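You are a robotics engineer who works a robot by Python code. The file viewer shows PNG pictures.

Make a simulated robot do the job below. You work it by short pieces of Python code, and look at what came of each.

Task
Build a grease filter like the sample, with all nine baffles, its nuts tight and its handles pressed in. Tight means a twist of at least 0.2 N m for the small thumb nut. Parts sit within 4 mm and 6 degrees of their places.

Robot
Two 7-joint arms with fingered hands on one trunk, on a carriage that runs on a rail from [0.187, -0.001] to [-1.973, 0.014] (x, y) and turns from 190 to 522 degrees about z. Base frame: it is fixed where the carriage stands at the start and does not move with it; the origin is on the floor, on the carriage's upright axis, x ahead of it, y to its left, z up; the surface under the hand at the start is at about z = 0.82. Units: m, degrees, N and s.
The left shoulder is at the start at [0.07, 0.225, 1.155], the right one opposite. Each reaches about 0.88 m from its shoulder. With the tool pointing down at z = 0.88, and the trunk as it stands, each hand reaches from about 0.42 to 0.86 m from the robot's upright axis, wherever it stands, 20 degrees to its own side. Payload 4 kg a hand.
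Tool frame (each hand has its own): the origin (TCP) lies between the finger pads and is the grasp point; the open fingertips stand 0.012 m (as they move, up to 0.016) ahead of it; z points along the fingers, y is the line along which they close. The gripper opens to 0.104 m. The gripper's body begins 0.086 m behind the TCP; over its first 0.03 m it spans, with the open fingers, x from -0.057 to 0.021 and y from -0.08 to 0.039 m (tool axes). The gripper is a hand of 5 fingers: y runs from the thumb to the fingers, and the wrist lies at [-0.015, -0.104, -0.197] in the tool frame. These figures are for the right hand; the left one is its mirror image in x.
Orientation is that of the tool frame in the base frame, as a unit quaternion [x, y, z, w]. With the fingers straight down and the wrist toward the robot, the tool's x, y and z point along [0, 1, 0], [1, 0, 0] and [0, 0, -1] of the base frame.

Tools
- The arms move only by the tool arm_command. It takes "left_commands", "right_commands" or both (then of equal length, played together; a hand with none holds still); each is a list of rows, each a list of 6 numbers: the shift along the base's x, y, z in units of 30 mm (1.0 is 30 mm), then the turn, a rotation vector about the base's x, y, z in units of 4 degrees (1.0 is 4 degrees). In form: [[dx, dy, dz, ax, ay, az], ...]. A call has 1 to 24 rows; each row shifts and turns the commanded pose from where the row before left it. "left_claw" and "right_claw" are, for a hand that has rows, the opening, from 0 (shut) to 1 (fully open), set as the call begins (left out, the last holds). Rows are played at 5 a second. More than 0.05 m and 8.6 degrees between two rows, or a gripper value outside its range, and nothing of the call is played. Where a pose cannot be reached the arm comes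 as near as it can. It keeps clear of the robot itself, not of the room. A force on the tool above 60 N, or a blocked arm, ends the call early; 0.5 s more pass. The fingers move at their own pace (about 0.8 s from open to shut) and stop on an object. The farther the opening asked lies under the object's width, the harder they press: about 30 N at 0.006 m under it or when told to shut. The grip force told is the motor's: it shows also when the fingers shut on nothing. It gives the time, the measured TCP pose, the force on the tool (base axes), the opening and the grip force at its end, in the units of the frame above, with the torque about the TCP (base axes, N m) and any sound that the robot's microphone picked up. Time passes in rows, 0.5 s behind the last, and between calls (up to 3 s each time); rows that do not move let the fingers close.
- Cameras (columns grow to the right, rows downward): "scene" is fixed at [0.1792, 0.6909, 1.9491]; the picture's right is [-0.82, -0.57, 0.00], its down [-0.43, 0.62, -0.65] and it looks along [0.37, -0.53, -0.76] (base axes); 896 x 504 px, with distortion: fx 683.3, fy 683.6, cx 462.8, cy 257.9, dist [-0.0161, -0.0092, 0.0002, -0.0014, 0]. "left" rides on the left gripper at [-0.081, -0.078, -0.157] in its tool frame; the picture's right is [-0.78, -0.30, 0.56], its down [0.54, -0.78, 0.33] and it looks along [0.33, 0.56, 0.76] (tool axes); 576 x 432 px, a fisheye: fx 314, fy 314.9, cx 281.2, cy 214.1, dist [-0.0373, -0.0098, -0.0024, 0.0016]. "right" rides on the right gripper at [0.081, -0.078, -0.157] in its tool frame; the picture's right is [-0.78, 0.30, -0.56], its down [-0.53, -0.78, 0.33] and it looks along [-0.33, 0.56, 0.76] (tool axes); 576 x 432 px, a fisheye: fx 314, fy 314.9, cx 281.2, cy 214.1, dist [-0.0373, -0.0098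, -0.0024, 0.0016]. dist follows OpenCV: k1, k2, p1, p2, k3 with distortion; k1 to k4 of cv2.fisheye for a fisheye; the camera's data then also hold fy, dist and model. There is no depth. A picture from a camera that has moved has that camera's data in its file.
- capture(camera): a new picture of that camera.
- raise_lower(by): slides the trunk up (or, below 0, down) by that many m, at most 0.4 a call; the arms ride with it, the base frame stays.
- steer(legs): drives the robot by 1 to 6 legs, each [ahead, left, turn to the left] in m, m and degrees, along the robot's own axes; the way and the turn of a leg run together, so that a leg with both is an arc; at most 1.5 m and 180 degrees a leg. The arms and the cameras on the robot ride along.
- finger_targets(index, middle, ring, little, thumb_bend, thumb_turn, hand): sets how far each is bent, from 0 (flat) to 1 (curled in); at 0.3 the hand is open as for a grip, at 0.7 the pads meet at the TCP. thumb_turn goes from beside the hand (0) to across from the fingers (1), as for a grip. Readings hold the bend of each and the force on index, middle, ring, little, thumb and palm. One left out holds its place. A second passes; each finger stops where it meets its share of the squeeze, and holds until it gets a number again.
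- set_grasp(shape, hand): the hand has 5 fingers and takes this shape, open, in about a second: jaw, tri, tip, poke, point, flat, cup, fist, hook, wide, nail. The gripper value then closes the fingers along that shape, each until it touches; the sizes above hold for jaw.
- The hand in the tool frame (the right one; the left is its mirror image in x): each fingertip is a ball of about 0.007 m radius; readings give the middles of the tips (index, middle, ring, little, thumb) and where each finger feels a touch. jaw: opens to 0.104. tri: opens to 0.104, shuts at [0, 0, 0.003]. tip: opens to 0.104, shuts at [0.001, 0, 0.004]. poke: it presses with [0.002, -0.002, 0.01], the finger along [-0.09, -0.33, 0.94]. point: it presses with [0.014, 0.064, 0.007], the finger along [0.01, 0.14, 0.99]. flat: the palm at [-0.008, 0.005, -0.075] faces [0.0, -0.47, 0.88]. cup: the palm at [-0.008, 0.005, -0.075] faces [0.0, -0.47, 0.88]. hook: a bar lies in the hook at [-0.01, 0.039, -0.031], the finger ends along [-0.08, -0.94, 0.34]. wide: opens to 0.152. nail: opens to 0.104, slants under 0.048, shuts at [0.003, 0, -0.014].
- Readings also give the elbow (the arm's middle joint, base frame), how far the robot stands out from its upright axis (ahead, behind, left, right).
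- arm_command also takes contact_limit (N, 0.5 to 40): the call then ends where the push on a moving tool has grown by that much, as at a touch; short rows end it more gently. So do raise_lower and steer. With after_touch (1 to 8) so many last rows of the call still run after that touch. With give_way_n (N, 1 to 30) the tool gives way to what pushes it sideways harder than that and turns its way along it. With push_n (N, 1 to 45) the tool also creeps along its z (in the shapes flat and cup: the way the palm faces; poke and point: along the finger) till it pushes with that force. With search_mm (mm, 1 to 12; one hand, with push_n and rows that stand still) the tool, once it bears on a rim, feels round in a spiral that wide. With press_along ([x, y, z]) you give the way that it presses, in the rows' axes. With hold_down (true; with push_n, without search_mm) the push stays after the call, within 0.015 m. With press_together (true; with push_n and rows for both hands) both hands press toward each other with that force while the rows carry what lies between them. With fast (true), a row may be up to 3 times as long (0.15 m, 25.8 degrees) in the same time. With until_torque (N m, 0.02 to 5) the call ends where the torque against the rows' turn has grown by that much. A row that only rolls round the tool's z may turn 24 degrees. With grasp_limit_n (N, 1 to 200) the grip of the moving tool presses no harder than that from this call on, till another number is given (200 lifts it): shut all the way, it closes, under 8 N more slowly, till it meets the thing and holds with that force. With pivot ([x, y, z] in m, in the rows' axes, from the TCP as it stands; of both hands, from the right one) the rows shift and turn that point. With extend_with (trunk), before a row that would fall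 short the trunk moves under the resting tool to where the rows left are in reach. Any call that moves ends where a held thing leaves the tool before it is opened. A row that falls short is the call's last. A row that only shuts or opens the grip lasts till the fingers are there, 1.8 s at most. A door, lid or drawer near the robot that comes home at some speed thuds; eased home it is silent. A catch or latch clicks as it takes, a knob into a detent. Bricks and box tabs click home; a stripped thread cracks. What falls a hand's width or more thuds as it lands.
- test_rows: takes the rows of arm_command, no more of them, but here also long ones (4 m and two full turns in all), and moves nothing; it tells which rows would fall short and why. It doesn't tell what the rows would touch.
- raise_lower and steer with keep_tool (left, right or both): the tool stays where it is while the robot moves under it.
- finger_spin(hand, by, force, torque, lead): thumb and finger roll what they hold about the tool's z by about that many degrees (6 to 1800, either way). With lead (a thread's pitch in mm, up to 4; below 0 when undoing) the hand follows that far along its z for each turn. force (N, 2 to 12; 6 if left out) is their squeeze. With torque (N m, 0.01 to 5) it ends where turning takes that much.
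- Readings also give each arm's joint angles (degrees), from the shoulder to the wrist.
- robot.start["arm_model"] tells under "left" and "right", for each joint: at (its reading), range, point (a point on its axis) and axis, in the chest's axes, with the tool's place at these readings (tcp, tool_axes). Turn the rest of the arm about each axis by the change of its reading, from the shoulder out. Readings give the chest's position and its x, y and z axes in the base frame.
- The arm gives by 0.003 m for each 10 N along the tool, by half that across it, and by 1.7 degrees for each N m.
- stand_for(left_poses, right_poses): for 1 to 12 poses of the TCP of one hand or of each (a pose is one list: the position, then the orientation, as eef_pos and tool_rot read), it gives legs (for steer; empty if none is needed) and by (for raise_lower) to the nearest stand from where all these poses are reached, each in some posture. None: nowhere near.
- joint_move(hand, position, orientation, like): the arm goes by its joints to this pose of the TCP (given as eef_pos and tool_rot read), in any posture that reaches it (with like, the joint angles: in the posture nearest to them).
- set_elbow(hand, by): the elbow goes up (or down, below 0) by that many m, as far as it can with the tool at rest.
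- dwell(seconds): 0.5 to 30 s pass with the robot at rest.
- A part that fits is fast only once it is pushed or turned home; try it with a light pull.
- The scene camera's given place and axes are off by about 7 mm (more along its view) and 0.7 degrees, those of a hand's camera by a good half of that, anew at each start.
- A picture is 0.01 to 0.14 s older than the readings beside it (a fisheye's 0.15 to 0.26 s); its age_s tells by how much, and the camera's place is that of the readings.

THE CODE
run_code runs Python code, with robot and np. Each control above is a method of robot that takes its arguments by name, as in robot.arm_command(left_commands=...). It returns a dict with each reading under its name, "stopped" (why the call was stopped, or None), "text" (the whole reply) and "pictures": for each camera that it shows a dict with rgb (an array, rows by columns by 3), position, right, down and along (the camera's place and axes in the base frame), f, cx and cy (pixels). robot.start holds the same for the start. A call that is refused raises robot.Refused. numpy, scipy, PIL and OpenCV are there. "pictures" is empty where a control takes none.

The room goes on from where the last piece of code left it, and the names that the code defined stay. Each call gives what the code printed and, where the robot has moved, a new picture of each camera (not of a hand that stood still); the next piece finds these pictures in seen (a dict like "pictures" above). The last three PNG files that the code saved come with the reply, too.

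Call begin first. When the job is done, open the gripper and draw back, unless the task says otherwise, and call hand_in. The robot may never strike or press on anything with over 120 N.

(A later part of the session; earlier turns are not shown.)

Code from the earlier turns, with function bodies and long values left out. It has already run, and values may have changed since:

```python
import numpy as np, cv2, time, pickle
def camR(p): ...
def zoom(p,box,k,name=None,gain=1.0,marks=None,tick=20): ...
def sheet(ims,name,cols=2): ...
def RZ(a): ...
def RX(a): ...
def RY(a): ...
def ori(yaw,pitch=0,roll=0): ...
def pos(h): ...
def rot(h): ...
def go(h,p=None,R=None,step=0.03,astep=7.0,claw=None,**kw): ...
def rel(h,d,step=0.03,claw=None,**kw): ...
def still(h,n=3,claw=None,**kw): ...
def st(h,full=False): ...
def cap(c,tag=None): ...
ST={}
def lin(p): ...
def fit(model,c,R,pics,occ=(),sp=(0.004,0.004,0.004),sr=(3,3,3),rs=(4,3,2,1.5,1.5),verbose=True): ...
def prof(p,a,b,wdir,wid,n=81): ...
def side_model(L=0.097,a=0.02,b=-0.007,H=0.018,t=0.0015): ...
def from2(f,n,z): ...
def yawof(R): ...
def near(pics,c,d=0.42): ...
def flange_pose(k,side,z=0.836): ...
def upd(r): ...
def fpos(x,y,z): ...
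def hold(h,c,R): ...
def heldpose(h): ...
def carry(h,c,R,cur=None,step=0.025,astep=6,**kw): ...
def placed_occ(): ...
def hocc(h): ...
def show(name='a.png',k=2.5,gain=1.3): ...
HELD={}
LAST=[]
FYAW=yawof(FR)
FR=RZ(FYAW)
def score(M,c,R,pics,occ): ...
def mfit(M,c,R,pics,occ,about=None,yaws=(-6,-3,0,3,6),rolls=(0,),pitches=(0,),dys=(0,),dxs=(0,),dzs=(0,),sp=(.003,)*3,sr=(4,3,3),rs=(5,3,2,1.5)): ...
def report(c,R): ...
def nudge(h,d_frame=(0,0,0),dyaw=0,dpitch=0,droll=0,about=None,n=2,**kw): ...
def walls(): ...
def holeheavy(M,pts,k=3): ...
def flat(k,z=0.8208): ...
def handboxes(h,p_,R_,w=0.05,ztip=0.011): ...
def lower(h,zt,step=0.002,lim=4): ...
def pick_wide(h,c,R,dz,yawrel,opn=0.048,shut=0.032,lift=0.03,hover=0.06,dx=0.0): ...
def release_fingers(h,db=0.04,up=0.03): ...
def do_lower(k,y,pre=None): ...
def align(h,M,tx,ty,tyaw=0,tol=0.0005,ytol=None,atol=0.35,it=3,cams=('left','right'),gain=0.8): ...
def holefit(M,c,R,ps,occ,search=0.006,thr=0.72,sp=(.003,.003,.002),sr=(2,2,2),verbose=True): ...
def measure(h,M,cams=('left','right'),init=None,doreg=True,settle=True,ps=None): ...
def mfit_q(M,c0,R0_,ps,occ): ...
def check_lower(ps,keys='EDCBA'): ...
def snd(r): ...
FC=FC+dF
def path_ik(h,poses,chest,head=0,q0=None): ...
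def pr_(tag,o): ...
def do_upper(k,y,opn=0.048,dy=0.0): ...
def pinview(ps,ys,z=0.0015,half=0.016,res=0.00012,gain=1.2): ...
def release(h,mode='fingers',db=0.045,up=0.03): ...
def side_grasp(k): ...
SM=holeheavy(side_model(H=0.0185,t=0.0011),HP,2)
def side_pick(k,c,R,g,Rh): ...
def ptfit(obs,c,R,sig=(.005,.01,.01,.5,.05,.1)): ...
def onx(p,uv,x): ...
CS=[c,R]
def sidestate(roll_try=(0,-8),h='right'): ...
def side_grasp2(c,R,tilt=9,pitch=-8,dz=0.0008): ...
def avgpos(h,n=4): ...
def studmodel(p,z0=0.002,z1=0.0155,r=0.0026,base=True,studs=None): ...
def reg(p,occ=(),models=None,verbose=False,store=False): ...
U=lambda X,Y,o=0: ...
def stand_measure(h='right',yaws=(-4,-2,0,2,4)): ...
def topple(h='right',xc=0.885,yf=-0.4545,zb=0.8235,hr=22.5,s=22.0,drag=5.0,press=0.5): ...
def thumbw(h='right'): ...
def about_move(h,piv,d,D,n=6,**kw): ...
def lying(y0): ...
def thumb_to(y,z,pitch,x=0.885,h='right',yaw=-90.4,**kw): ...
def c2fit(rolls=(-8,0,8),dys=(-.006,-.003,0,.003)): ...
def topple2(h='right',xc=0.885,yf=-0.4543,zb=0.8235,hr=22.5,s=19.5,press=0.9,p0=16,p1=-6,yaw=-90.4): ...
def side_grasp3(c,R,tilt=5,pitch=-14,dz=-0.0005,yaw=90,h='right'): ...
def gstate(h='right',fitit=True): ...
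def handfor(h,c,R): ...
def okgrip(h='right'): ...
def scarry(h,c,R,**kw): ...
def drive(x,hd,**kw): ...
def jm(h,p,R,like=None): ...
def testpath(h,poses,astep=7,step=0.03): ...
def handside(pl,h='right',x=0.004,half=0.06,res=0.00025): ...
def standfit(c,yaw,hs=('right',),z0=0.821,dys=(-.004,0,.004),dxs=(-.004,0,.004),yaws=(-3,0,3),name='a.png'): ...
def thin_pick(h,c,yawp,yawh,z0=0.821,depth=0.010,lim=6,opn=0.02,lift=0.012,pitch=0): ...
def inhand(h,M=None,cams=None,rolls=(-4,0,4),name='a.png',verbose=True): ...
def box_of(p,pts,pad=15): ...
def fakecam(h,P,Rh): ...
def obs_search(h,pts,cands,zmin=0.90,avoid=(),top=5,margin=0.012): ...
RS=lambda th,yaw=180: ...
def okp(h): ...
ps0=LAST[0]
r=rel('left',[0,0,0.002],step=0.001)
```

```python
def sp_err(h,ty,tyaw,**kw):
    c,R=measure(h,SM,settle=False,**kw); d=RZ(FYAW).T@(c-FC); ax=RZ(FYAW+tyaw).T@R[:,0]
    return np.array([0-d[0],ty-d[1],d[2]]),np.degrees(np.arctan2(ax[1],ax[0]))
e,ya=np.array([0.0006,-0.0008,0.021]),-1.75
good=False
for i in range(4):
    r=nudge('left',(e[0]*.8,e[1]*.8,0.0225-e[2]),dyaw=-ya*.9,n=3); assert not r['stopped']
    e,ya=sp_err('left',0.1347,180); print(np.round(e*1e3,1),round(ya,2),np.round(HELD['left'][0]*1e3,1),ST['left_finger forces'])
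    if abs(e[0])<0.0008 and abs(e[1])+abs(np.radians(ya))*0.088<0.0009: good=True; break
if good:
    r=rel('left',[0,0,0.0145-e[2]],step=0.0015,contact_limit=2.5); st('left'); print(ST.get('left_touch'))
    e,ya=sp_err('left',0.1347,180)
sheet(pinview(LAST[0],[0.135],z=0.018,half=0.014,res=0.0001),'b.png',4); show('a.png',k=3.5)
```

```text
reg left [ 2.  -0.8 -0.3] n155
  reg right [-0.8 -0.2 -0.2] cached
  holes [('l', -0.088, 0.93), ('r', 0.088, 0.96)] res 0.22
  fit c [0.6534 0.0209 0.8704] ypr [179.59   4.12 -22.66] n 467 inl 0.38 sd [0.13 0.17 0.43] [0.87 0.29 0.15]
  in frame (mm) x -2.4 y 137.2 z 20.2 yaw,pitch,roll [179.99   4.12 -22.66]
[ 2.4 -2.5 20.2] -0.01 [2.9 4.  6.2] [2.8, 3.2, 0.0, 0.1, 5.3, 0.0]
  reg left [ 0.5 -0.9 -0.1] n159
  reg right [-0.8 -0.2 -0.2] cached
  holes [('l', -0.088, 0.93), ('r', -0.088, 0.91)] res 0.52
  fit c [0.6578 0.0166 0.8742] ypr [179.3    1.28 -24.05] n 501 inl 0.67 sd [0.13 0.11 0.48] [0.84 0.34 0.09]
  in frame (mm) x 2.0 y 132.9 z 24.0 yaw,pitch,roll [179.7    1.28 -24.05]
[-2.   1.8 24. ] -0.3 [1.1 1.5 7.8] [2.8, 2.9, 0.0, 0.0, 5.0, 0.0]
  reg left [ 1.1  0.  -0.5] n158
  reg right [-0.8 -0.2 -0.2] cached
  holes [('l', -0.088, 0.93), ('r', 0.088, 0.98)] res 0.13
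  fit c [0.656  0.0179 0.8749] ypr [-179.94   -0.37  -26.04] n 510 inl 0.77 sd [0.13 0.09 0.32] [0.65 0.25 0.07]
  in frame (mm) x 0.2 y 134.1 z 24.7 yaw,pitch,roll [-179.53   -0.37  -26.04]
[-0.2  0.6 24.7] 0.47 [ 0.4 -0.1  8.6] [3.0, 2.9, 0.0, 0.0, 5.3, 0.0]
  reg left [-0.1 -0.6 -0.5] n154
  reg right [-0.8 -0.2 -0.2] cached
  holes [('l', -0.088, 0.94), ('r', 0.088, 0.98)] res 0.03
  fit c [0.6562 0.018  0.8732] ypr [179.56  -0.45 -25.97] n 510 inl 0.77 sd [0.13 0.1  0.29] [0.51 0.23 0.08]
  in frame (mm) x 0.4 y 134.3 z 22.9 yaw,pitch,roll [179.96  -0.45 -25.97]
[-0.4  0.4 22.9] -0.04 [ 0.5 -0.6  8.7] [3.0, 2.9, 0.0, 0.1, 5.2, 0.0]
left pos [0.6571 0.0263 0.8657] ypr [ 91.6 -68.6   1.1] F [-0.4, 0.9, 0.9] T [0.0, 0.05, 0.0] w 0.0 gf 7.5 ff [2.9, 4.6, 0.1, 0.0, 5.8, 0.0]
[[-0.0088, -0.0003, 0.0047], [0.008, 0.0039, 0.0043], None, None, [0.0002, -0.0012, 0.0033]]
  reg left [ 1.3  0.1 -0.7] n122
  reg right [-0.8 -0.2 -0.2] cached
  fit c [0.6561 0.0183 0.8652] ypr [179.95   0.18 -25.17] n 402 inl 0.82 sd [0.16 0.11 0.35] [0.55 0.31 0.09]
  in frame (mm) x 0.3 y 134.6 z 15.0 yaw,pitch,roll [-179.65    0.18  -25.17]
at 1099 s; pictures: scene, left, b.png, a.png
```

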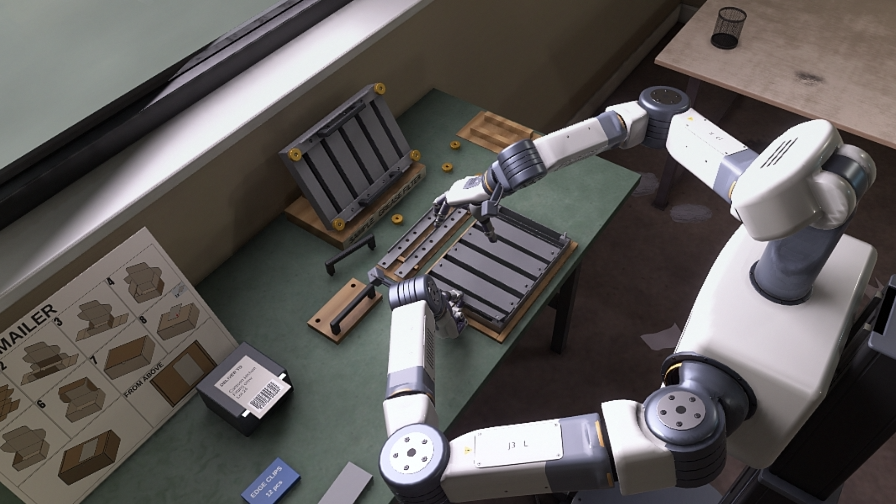

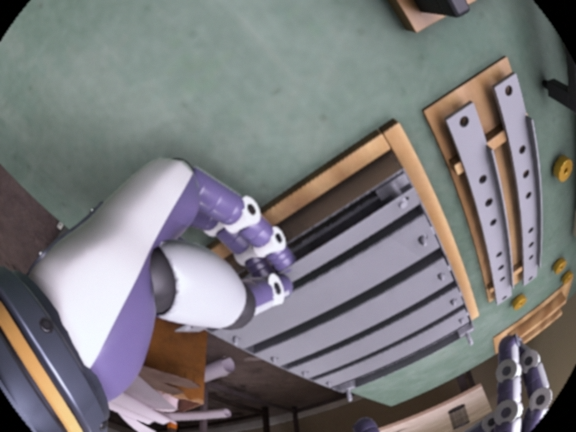

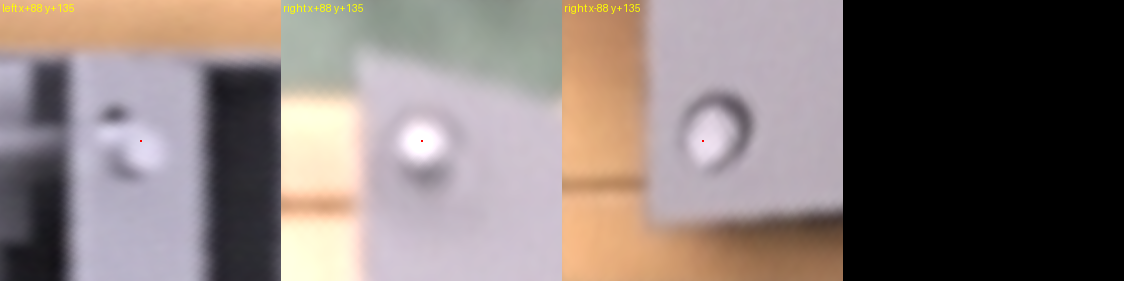

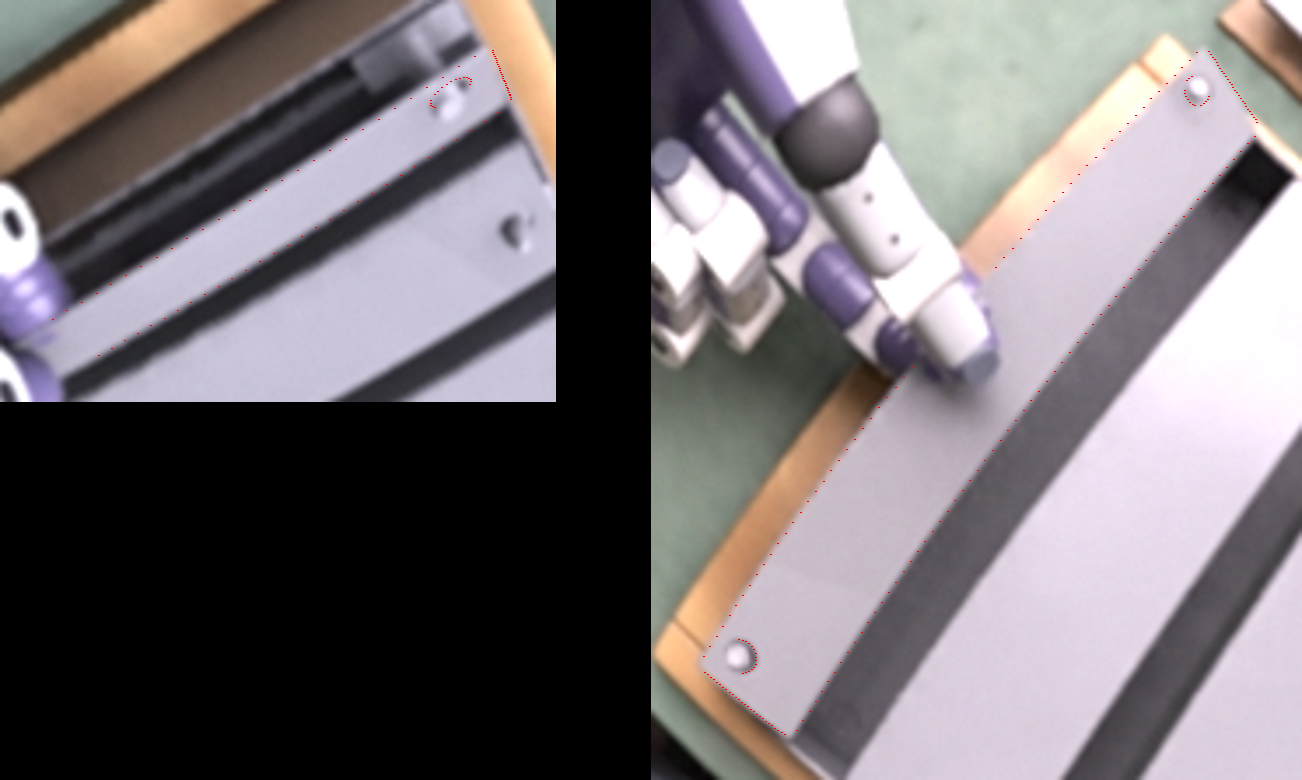

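```python
b=ST['left_bend']; r=upd(robot.finger_targets(thumb_bend=b[4]-0.12,hand='left')); snd(r); st('left')
r=rel('left',[0,0.008,0.0],step=0.002); snd(r); st('left')
r=rel('left',[0,0.03,0.005],step=0.008); st('left')
pr=cap('right'); pl=cap('left')
occ=[hocc('left'),hocc('right')]+placed_occ()
ps=[reg(pl,occ+[(fpos(0,.135,.005),RS(0),[((-.1,-.01,-.02),(.1,.025,.01))])],verbose=True),reg(pr,occ,verbose=True)]
res=[]
for z,th in((0.001,0),(0.002,8),(0.004,18),(0.008,28),(0.012,30)):
    a,b=fit(SM,fpos(0,0.135,z),RS(th),ps,occ=occ,sp=(.001,.001,.003),sr=(8,2,1),verbose=False); res.append((score(SM,a,b,ps,occ),a,b))
s,a,b=max(res,key=lambda t:t[0]); print(s); report(a,b); LAST[:]=[ps,SM,a,b,occ]; show('a.png',k=3.5)
```

```text
left pos [0.6571 0.0268 0.8654] ypr [ 91.6 -68.6   1.1] F [-0.3, 0.5, 0.7] T [0.03, -0.01, -0.02] w 0.014 gf 0.7 ff [0.1, 1.5, 0.1, 0.0, 0.0, 0.0]
left pos [0.6561 0.0328 0.8663] ypr [ 91.8 -68.6   1.2] F [-0.5, -1.0, -0.2] T [-0.02, 0.01, -0.02] w 0.0175 gf 0.0 ff [0.0, 0.0, 0.0, 0.1, 0.0, 0.1]
left pos [0.6575 0.0642 0.873 ] ypr [ 91.8 -68.6   1.2] F [-0.1, 0.4, -0.8] T [0.03, 0.04, -0.01] w 0.018 gf 0.1 ff [0.0, 0.0, 0.0, 0.0, 0.0, 0.1]
  reg left [-1.4 -0.1 -0.9] n123
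  reg right [-0.8 -0.2 -0.2] cached
0.5043955082722752
  in frame (mm) x 0.4 y 133.6 z 5.2 yaw,pitch,roll [-179.34   -1.66  -24.33]
at 1102 s; pictures: scene, left, a.png
```

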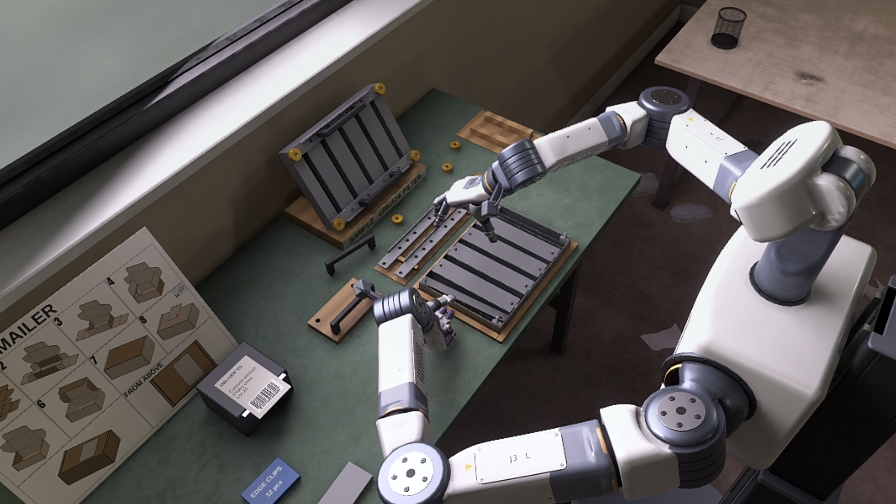

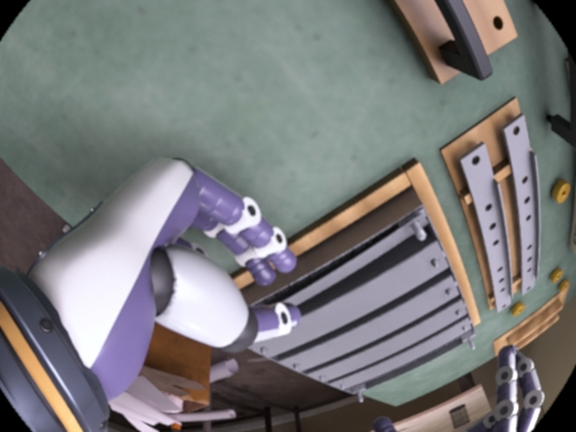

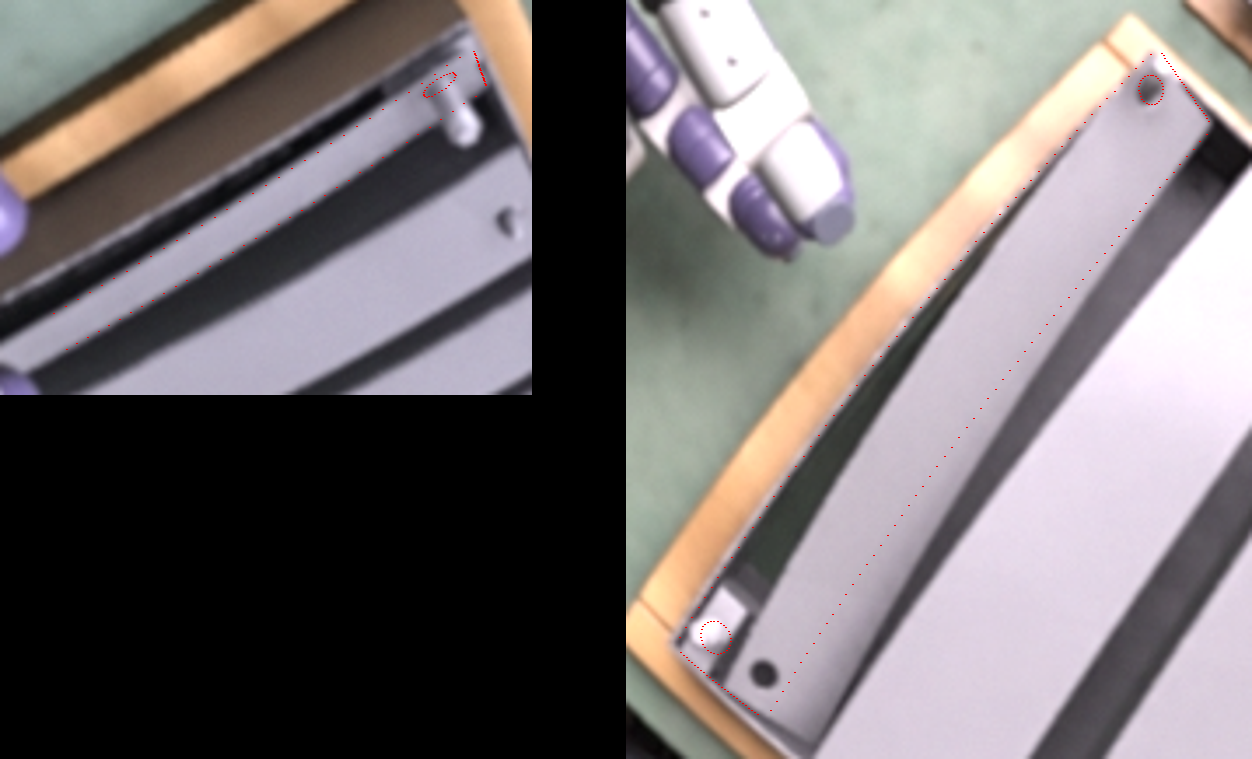

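```python
rel('left',[0,0.03,0.05],step=0.015); still('left',2)
pr=cap('right'); pl=cap('left'); q=cap('scene'); occ=[hocc('left'),hocc('right')]+placed_occ()
ps=[reg(pl,occ+[(fpos(0,.13,.005),RS(0),[((-.1,-.01,-.02),(.1,.025,.01))])],verbose=True),reg(pr,occ,verbose=True)]
def sp_pivot(ps,occ,stud=(0.088,0.135),yaw0=180,yaws=(3,4.5,6),pitches=(-1,1,3),ths=(5,15,25,35),zs=(0.002,0.005)):
    res=[]; sx=np.sign(stud[0])*np.cos(np.radians(yaw0))
    for ya in yaws:
      for pt in pitches:
        for th in ths:
          for z in zs:
            R=FR@RZ(yaw0+ya)@RY(pt)@RX(-th); c=fpos(*stud,z)-R@np.array([sx*0.088,0,0])
            try: a,b=fit(SM,c,R,ps,occ=occ,sp=(.001,.002,.003),sr=(8,2,2),rs=(4,2,1.5),verbose=False)
            except Exception as e: continue
            res.append((score(SM,a,b,ps,occ),a,b))
    res.sort(key=lambda t:-t[0])
    for s,a,b in res[:4]: print('%.2f'%s,end=''); report(a,b)
    s,a,b=res[0]; LAST[:]=[ps,SM,a,b,occ]
    for x in(-0.097,0,0.097): print('  ',[(nm,np.round(FR.T@(a+b@np.array(k)-FC)*1e3,1).tolist()) for nm,k in(('edge',(x,-0.007,0)),('bend',(x,0.02,0)),('tip',(x,0.02,-0.0185)))])
    return a,b
a,b=sp_pivot(ps,occ); show('a.png',k=3.5)
zoom(q,(410,255,530,345),10,'b.png',gain=1.5)
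```

```text
reg left [-0.8  0.8 -0.7] n88
  reg right [-0.8 -0.2 -0.2] cached
0.71  in frame (mm) x 0.2 y 127.5 z 0.8 yaw,pitch,roll [-175.16    1.96  -24.04]
0.71  in frame (mm) x 0.3 y 127.5 z 0.9 yaw,pitch,roll [-175.16    1.85  -24.32]
0.71  in frame (mm) x 0.3 y 127.5 z 0.8 yaw,pitch,roll [-175.16    1.85  -24.12]
0.71  in frame (mm) x 0.3 y 127.5 z 0.9 yaw,pitch,roll [-175.16    1.83  -24.21]
   [('edge', [96.1, 142.0, 6.9]), ('bend', [98.6, 117.5, -4.1]), ('tip', [98.5, 125.1, -20.9])]
   [('edge', [-0.5, 133.9, 3.6]), ('bend', [2.0, 109.3, -7.4]), ('tip', [1.9, 116.9, -24.3])]
   [('edge', [-97.1, 125.7, 0.3]), ('bend', [-94.6, 101.2, -10.7]), ('tip', [-94.7, 108.7, -27.6])]
at 1104 s; pictures: scene, left, a.png, b.png
```

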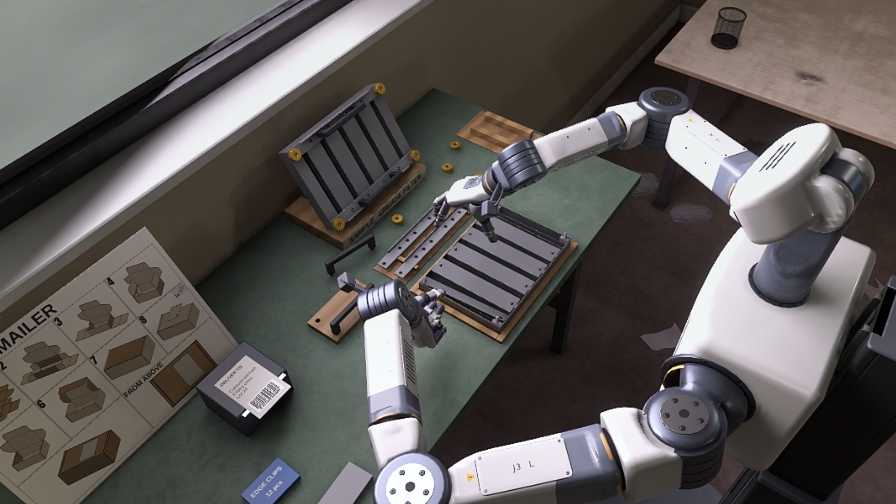

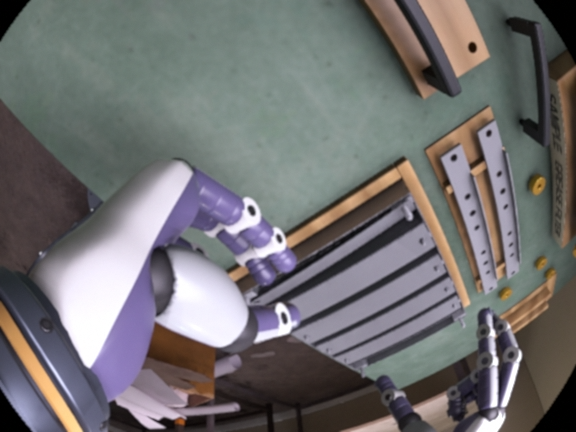

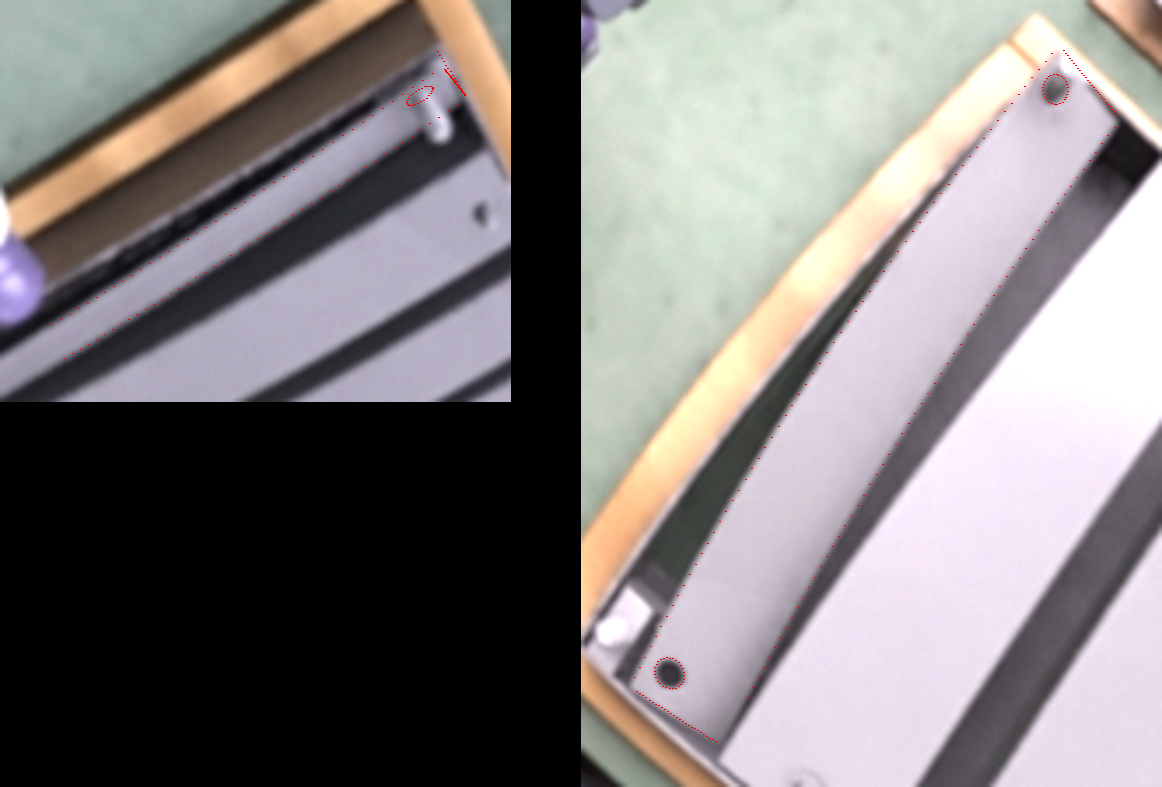

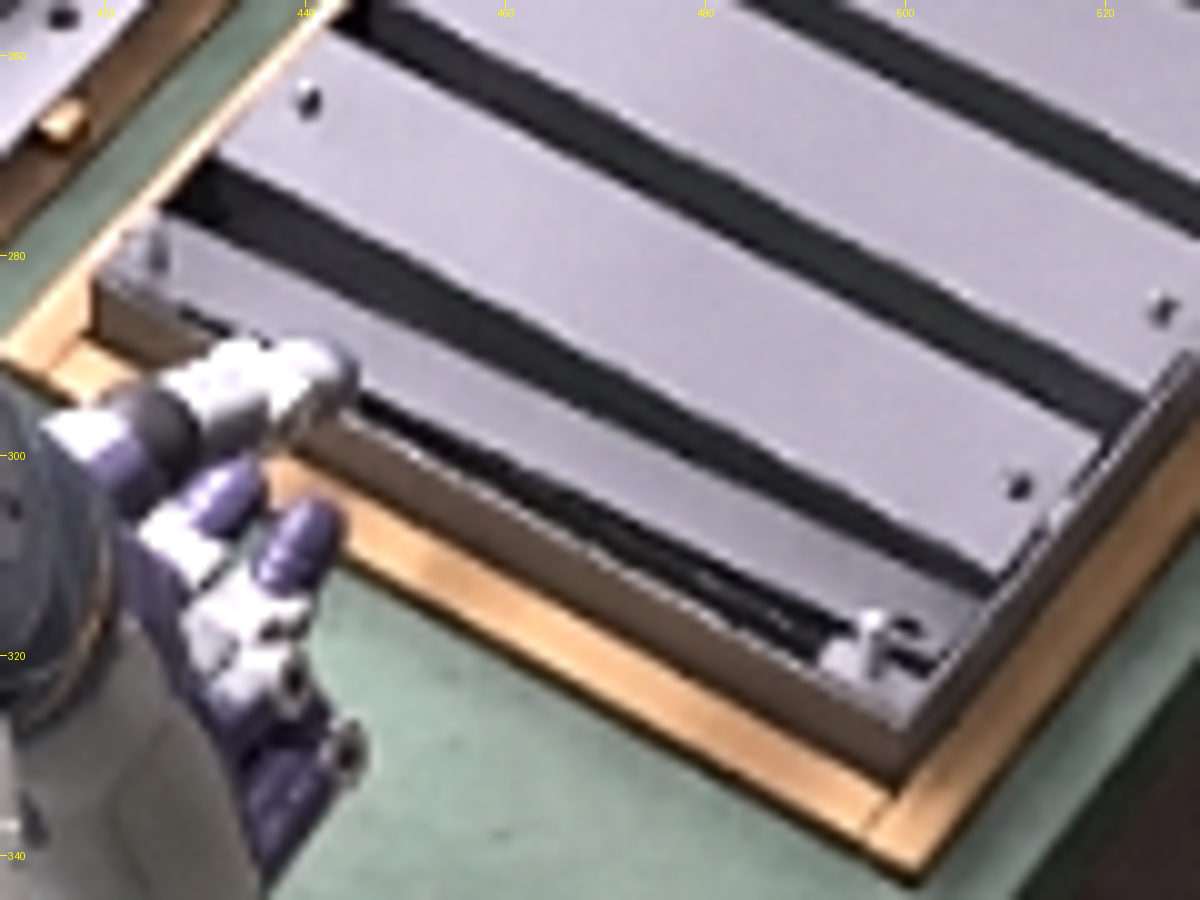

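```python
CS[:]=[a,b]
go('left',[0.60,0.07,0.93],ori(89.6,-20),step=0.015,astep=5)
upd(robot.set_grasp(shape='tip',hand='left')); still('left',8,claw=0,grasp_limit_n=3); st('left',True)
bd=ST['left_bend']; r=upd(robot.finger_targets(thumb_bend=0.48,hand='left')); st('left',True)
def tipf(h,i=0): return FR.T@(np.array(ST[h+'_fingertips'][i])@rot(h).T+pos(h)-FC)*1e3
def tip_to(h,xyz,pitch,yaw,i=0,off=None,**kw):
    Rh=FR@ori(yaw,pitch); t=np.array(ST[h+'_fingertips'][i]) if off is None else off
    return go(h,FC+FR@(np.array(xyz)*1e-3)-Rh@t,Rh,**kw)
IT=np.array(ST['left_fingertips'][0])
r=tip_to('left',(-66,134.3,14),-20,90,off=IT,step=0.008,contact_limit=3); still('left',2); st('left',True); print(tipf('left'),tipf('left',4))
pr=reg(cap('right'),[hocc('left')]); pl=cap('left')
mk=[FC+FR@tipf('left')*1e-3]
sheet([zoom(pr,(0,240,150,400),5,gain=1.3,marks=mk),zoom(pl,(210,190,360,350),5,gain=1.3,marks=mk)],'a.png',2)
```

```text
left pos [0.6005 0.0688 0.9285] ypr [ 89.4 -20.3  -0.1] F [0.8, 0.0, 0.0] T [0.0, -0.01, -0.04] w 0.0001 gf 3.0 ff [0.1, 0.0, 0.0, 0.0, 0.1, 0.1]
   j [96.8, 23.7, -98.8, 100.7, 90.7, -99.1, 165.5] elbow [0.4898, 0.3407, 1.1904] chest [0.1026, -0.001, 1.154] 
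   tips [[-0.0019, 0.0039, 0.0043], [0.0086, -0.0036, -0.0539], [0.025, -0.0058, -0.0604], [0.0359, -0.0071, -0.0663], [-0.0004, -0.0061, 0.0031]] [0.7, 0.97, 0.98, 0.99, 0.7, 1.0]
left pos [0.6005 0.0688 0.9285] ypr [ 89.4 -20.3  -0.1] F [-0.8, 0.2, 0.0] T [-0.01, 0.02, -0.01] w 0.0012 gf 0.0 ff [0.0, 0.0, 0.0, 0.1, 0.1, 0.0]
   j [96.8, 23.7, -98.8, 100.7, 90.7, -99.1, 165.5] elbow [0.4898, 0.3407, 1.1904] chest [0.1026, -0.001, 1.154] 
   tips [[-0.0026, -0.001, 0.0016], [0.0086, -0.0036, -0.0539], [0.0249, -0.0052, -0.0611], [0.0359, -0.0071, -0.0663], [-0.0004, -0.0179, 0.0039]] [0.72, 0.97, 0.98, 0.99, 0.69, 1.0]
left pos [0.5859 0.0197 0.8651] ypr [ 89.5 -19.8   0. ] F [0.3, 0.1, 0.5] T [0.02, -0.03, 0.04] w 0.0223 gf 0.0 ff [0.1, 0.0, 0.0, 0.0, 0.0, 0.0]
   j [90.2, 15.5, -101.4, 96.9, 86.2, -95.8, 171.1] elbow [0.505, 0.2959, 1.1495] chest [0.1026, -0.001, 1.154] 
   tips [[-0.0026, -0.001, 0.0016], [0.0086, -0.0036, -0.0539], [0.0249, -0.0052, -0.0611], [0.0359, -0.0071, -0.0663], [0.0034, -0.038, 0.0034]] [0.72, 0.97, 0.98, 0.99, 0.49, 1.0]
[-67.33026234 133.99426929  13.66644213] [-73.36543664  98.5809691   24.51608917]
at 1118 s; pictures: scene, left, a.png
```

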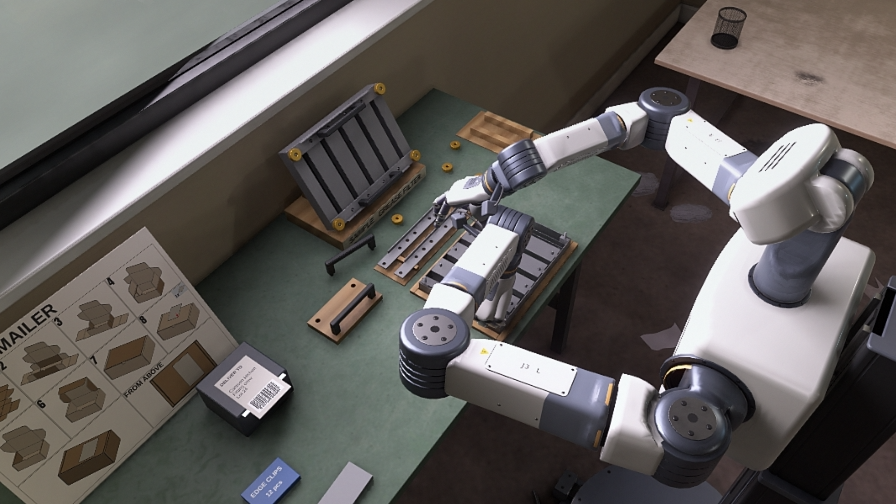

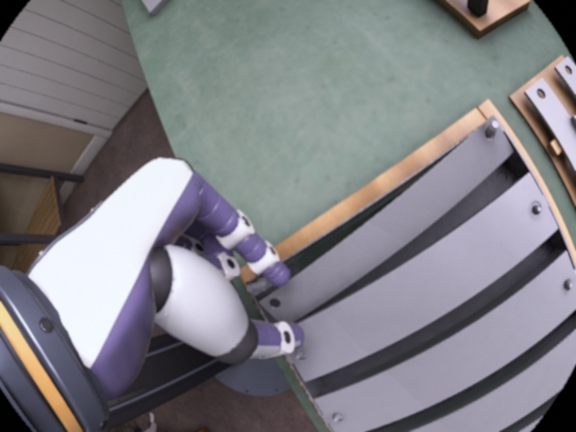

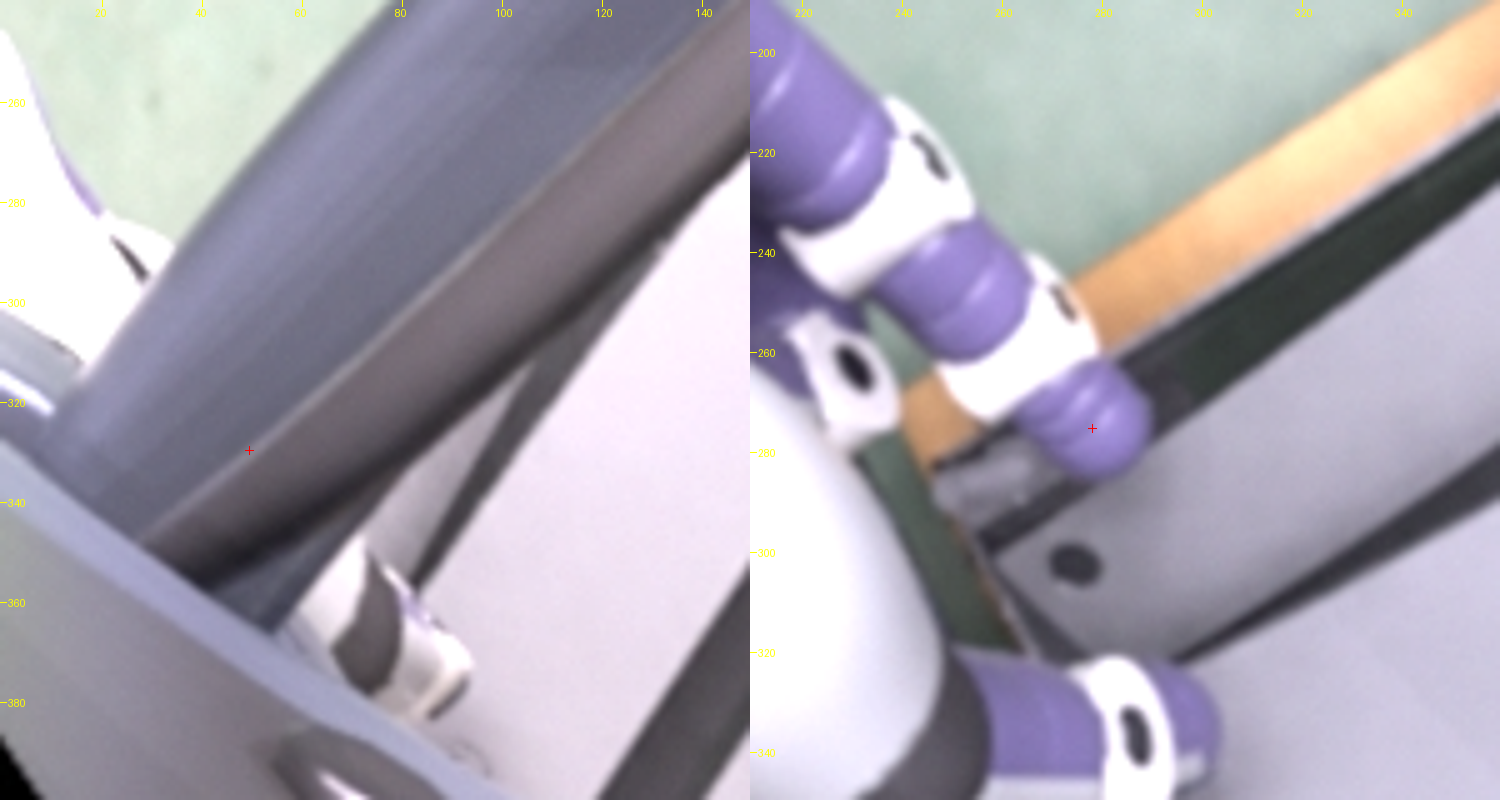

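```python
rel('left',[0,0.01,0.03],step=0.01); go('right',[0.72,-0.22,0.98],ori(45))
tp=fpos(-0.066,0.134,0)
for cx in(0.05,0.02,-0.02):
  for hd in(0,10,20):
    o=path_ik('left',[(tp+[0,0,0.03],ori(90,-20)),(tp,ori(90,-20)),(tp+[0,0,0.02],ori(90,-62))],(cx,0,1.155),hd,np.array(ST['left_joint angles'])); print(cx,hd,[(int(x[2]),int(x[0][6]),int(x[0][5])) for x in o])
drive(0.01,0); st('left',True); st('right',True)
```

```text
0.05 0 [(10, 161, -88), (9, 162, -89), (25, 146, -65)]
0.05 10 [(17, 154, -90), (17, 154, -91), (31, 140, -68)]
0.05 20 [(6, 145, -94), (6, 145, -94), (29, 133, -72)]
0.02 0 [(15, 156, -89), (15, 156, -90), (30, 141, -66)]
0.02 10 [(17, 148, -92), (17, 148, -92), (36, 135, -70)]
0.02 20 [(2, 138, -95), (1, 137, -95), (24, 127, -73)]
-0.02 0 [(23, 148, -91), (23, 148, -91), (37, 134, -68)]
-0.02 10 [(12, 138, -94), (12, 138, -93), (34, 128, -72)]
-0.02 20 [(0, 125, -95), (0, 124, -93), (17, 118, -75)]
None [0.0045, -0.0018, 0.1] [0.0046, -0.0007, 1.1546]
left pos [0.4885 0.0304 0.898 ] ypr [ 89.4 -19.8   0.1] F [0.6, 0.3, -0.1] T [-0.03, -0.02, -0.01] w 0.0223 gf 0.1 ff [0.0, 0.0, 0.0, 0.0, 0.0, 0.2]
   j [93.2, 17.5, -100.1, 98.8, 88.9, -97.5, 170.4] elbow [0.4065, 0.3089, 1.171] chest [0.0046, -0.0007, 1.1546] 
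   tips [[-0.0026, -0.001, 0.0016], [0.0086, -0.0036, -0.0539], [0.0249, -0.0052, -0.0611], [0.0359, -0.0071, -0.0663], [0.0034, -0.038, 0.0034]] [0.72, 0.97, 0.98, 0.99, 0.49, 1.0]
right pos [ 0.6236 -0.2199  0.9813] ypr [45.1  0.  -0.1] F [0.2, 0.2, -0.2] T [0.0, -0.01, 0.0] w 0.1031 gf 0.0 ff [0.0, 0.1, 0.0, 0.0, 0.0, 0.1]
   j [81.4, 51.8, -73.7, 90.7, 89.7, -62.8, -8.3] elbow [0.299, -0.4825, 1.1272] chest [0.0046, -0.0007, 1.1546] 
   tips [[0.0086, 0.0578, 0.0027], [-0.0082, 0.0591, 0.0039], [-0.0248, -0.0073, -0.0563], [-0.0359, -0.0084, -0.0616], [-0.0002, -0.0595, 0.0017]] [0.31, 0.3, 0.95, 0.96, 0.3, 0.97]
at 1123 s; pictures: scene, right, left
```

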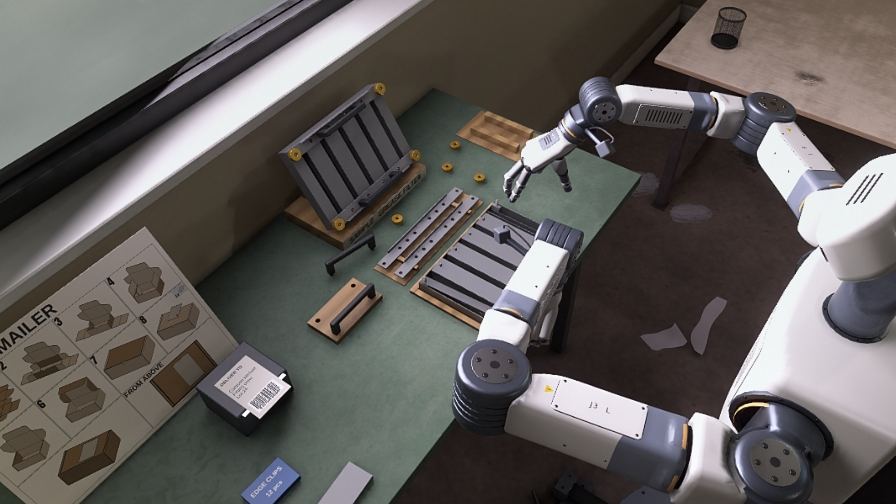

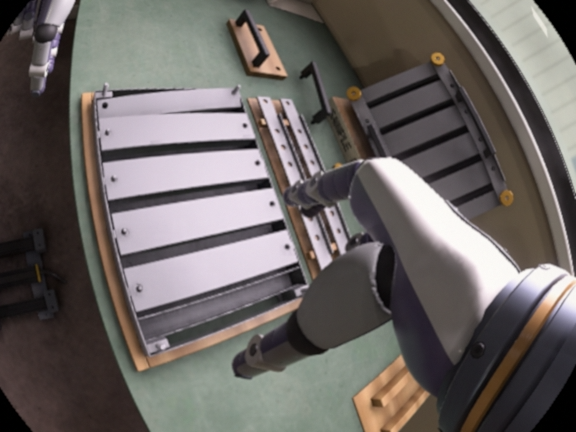

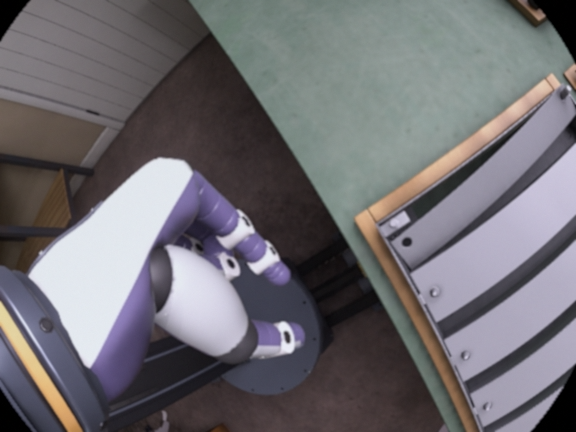

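```python
tip_to('left',(-65,134.3,45),-20,90,off=IT,step=0.015)
r=tip_to('left',(-65,134.3,12),-20,90,off=IT,step=0.008,contact_limit=3); still('left',2); st('left',True)
def regtip(h,off,extra=()):
    p=cap(h); q=reg(p,[hocc('left'),hocc('right')]+placed_occ()+list(extra),verbose=True)
    X=rot(h)@off+pos(h); Xc=camR(p)@(X-p['position']); X2=camR(q).T@Xc+q['position']
    print('  tip kin',np.round(FR.T@(X-FC)*1e3,1),'reg',np.round(FR.T@(X2-FC)*1e3,1)); return FR.T@(X2-FC)*1e3,q
t,q=regtip('left',IT,[(CS[0],CS[1],SM['B'])])
pr=reg(cap('right'),[hocc('left'),hocc('right')]+placed_occ()+[(CS[0],CS[1],SM['B'])],verbose=True,store=True)
mk=[FC+FR@t*1e-3]+[fpos(x,0.1405,0) for x in(-.065,-.03,0)]
sheet([zoom(pr,box_of(pr,mk,40),5,gain=1.3,marks=mk),zoom(q,(210,190,360,350),5,gain=1.3,marks=mk)],'a.png',2)
```

```text
left pos [0.5876 0.0208 0.8624] ypr [ 89.7 -20.1  -0.3] F [0.1, -0.4, 0.9] T [0.01, 0.01, 0.01] w 0.0223 gf 0.0 ff [0.1, 0.1, 0.0, 0.0, 0.0, 0.1]
   j [89.2, 9.7, -101.7, 73.3, 85.1, -93.4, 153.9] elbow [0.4148, 0.2604, 1.1494] chest [0.0062, 0.0001, 1.1559] 
   tips [[-0.0026, -0.001, 0.0016], [0.0086, -0.0036, -0.0539], [0.0249, -0.0052, -0.0611], [0.0359, -0.0071, -0.0663], [0.0034, -0.038, 0.0034]] [0.72, 0.97, 0.98, 0.99, 0.49, 1.0]
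  reg left [-2.1  0.9 -0. ] n29
  tip kin [-65.6 135.1  11. ] reg [-63.5 134.3  11. ]
  reg right [-0.5  0.3 -0.1] n122
at 1127 s; pictures: scene, left, a.png
```

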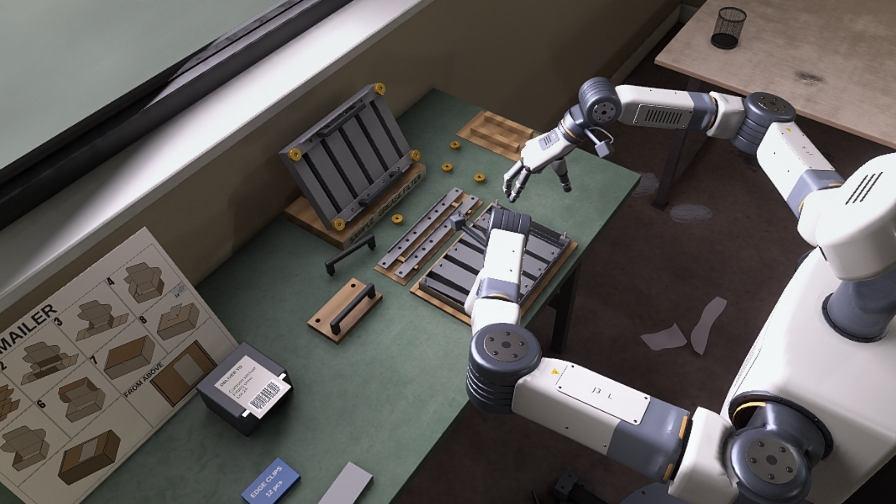

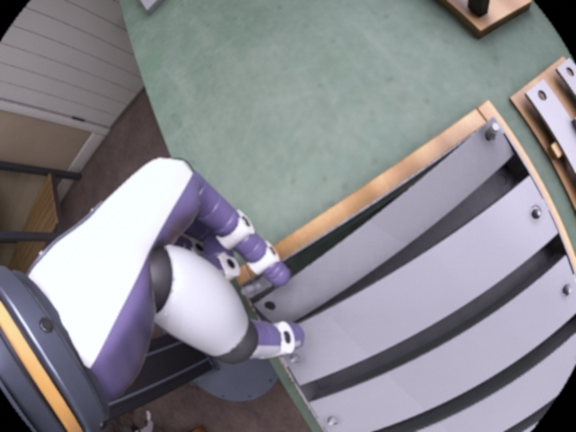

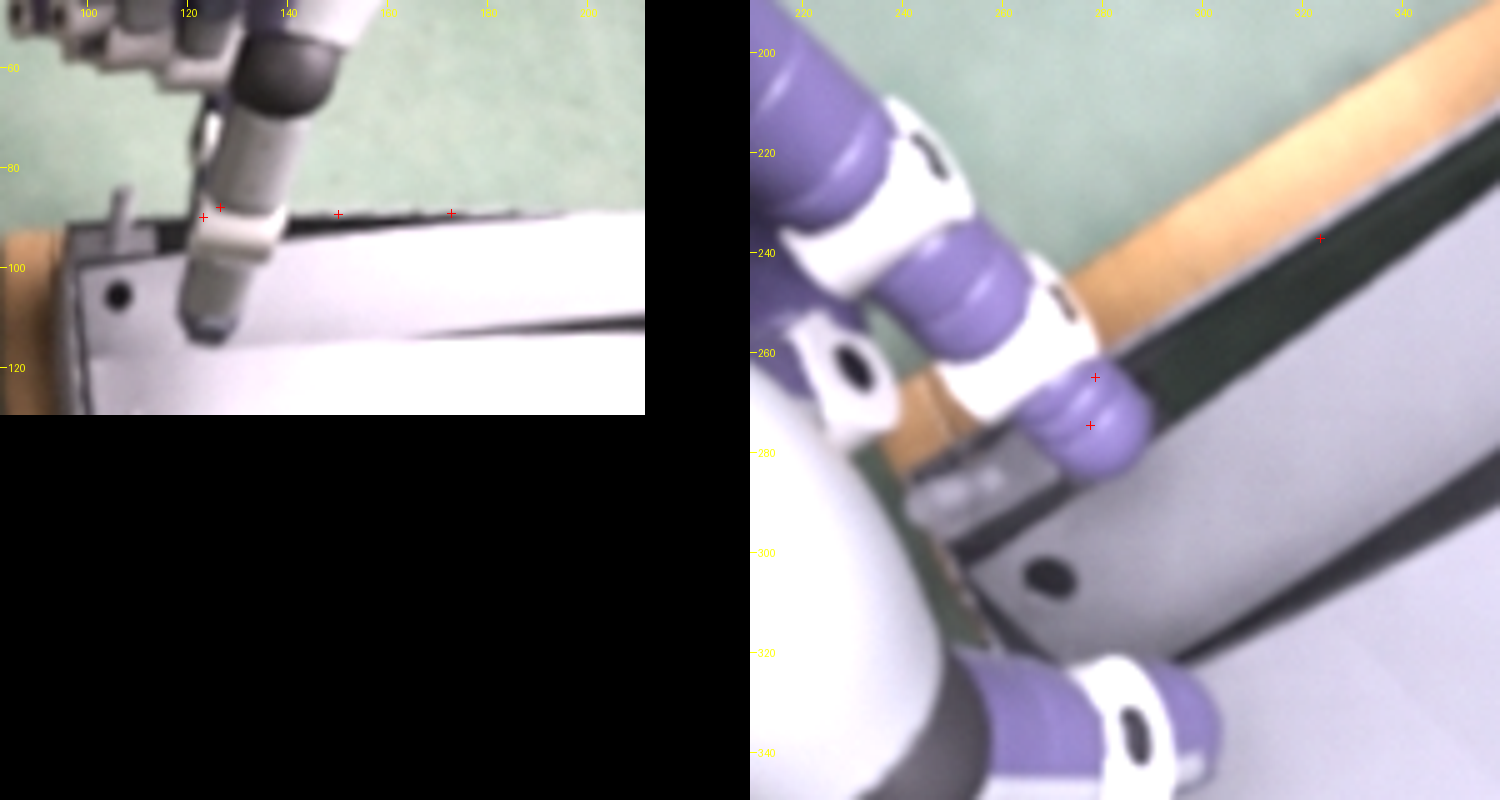

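```python
def touchf(h):
    T=ST.get(h+'_touch') or []
    return [(i,np.round(FR.T@(rot(h)@np.array(t)+pos(h)-FC)*1e3,1).tolist()) for i,t in enumerate(T) if t]
def fs(h): print('  tip',np.round(tipf(h),1),'thumb',np.round(tipf(h,4),1),'F',ST[h+'_wrist_force'],'ff',[ST[h+'_finger forces'][i] for i in(0,1,4)],touchf(h))
def relf(h,d,step=0.001,**kw): return rel(h,FR@np.array(d)*1e-3,step=step,**kw)
r=relf('left',(-1.5,0,-5),step=0.002,contact_limit=2); fs('left')
for i in range(4):
    r=relf('left',(0,0,-1.5),contact_limit=2); fs('left')
    if r['stopped'] or ST['left_finger forces'][0]>1.0: break
zoom(cap('left'),(210,190,360,350),5,'a.png',gain=1.3)
```

```text
tip [-67.9 134.2   6.5] thumb [-73.8  98.8  17.5] F [-0.2, 0.8, 0.0] ff [0.6, 0.0, 0.1] [(0, [-67.1, 129.8, 1.4])]
  tip [-66.4 135.3   5.8] thumb [-72.3  99.9  16.8] F [0.0, -0.6, 1.0] ff [0.0, 0.0, 0.1] []
  tip [-67.1 134.7   3.5] thumb [-73.   99.3  14.5] F [0.4, -0.1, 0.0] ff [0.9, 0.0, 0.0] [(0, [-67.1, 132.6, -1.2])]
  tip [-66.1 133.1   1.9] thumb [-72.5  99.3  13. ] F [0.6, 1.1, 0.9] ff [1.6, 0.0, 0.0] [(0, [-65.9, 135.2, -1.6])]
at 1130 s; pictures: scene, left, a.png
```

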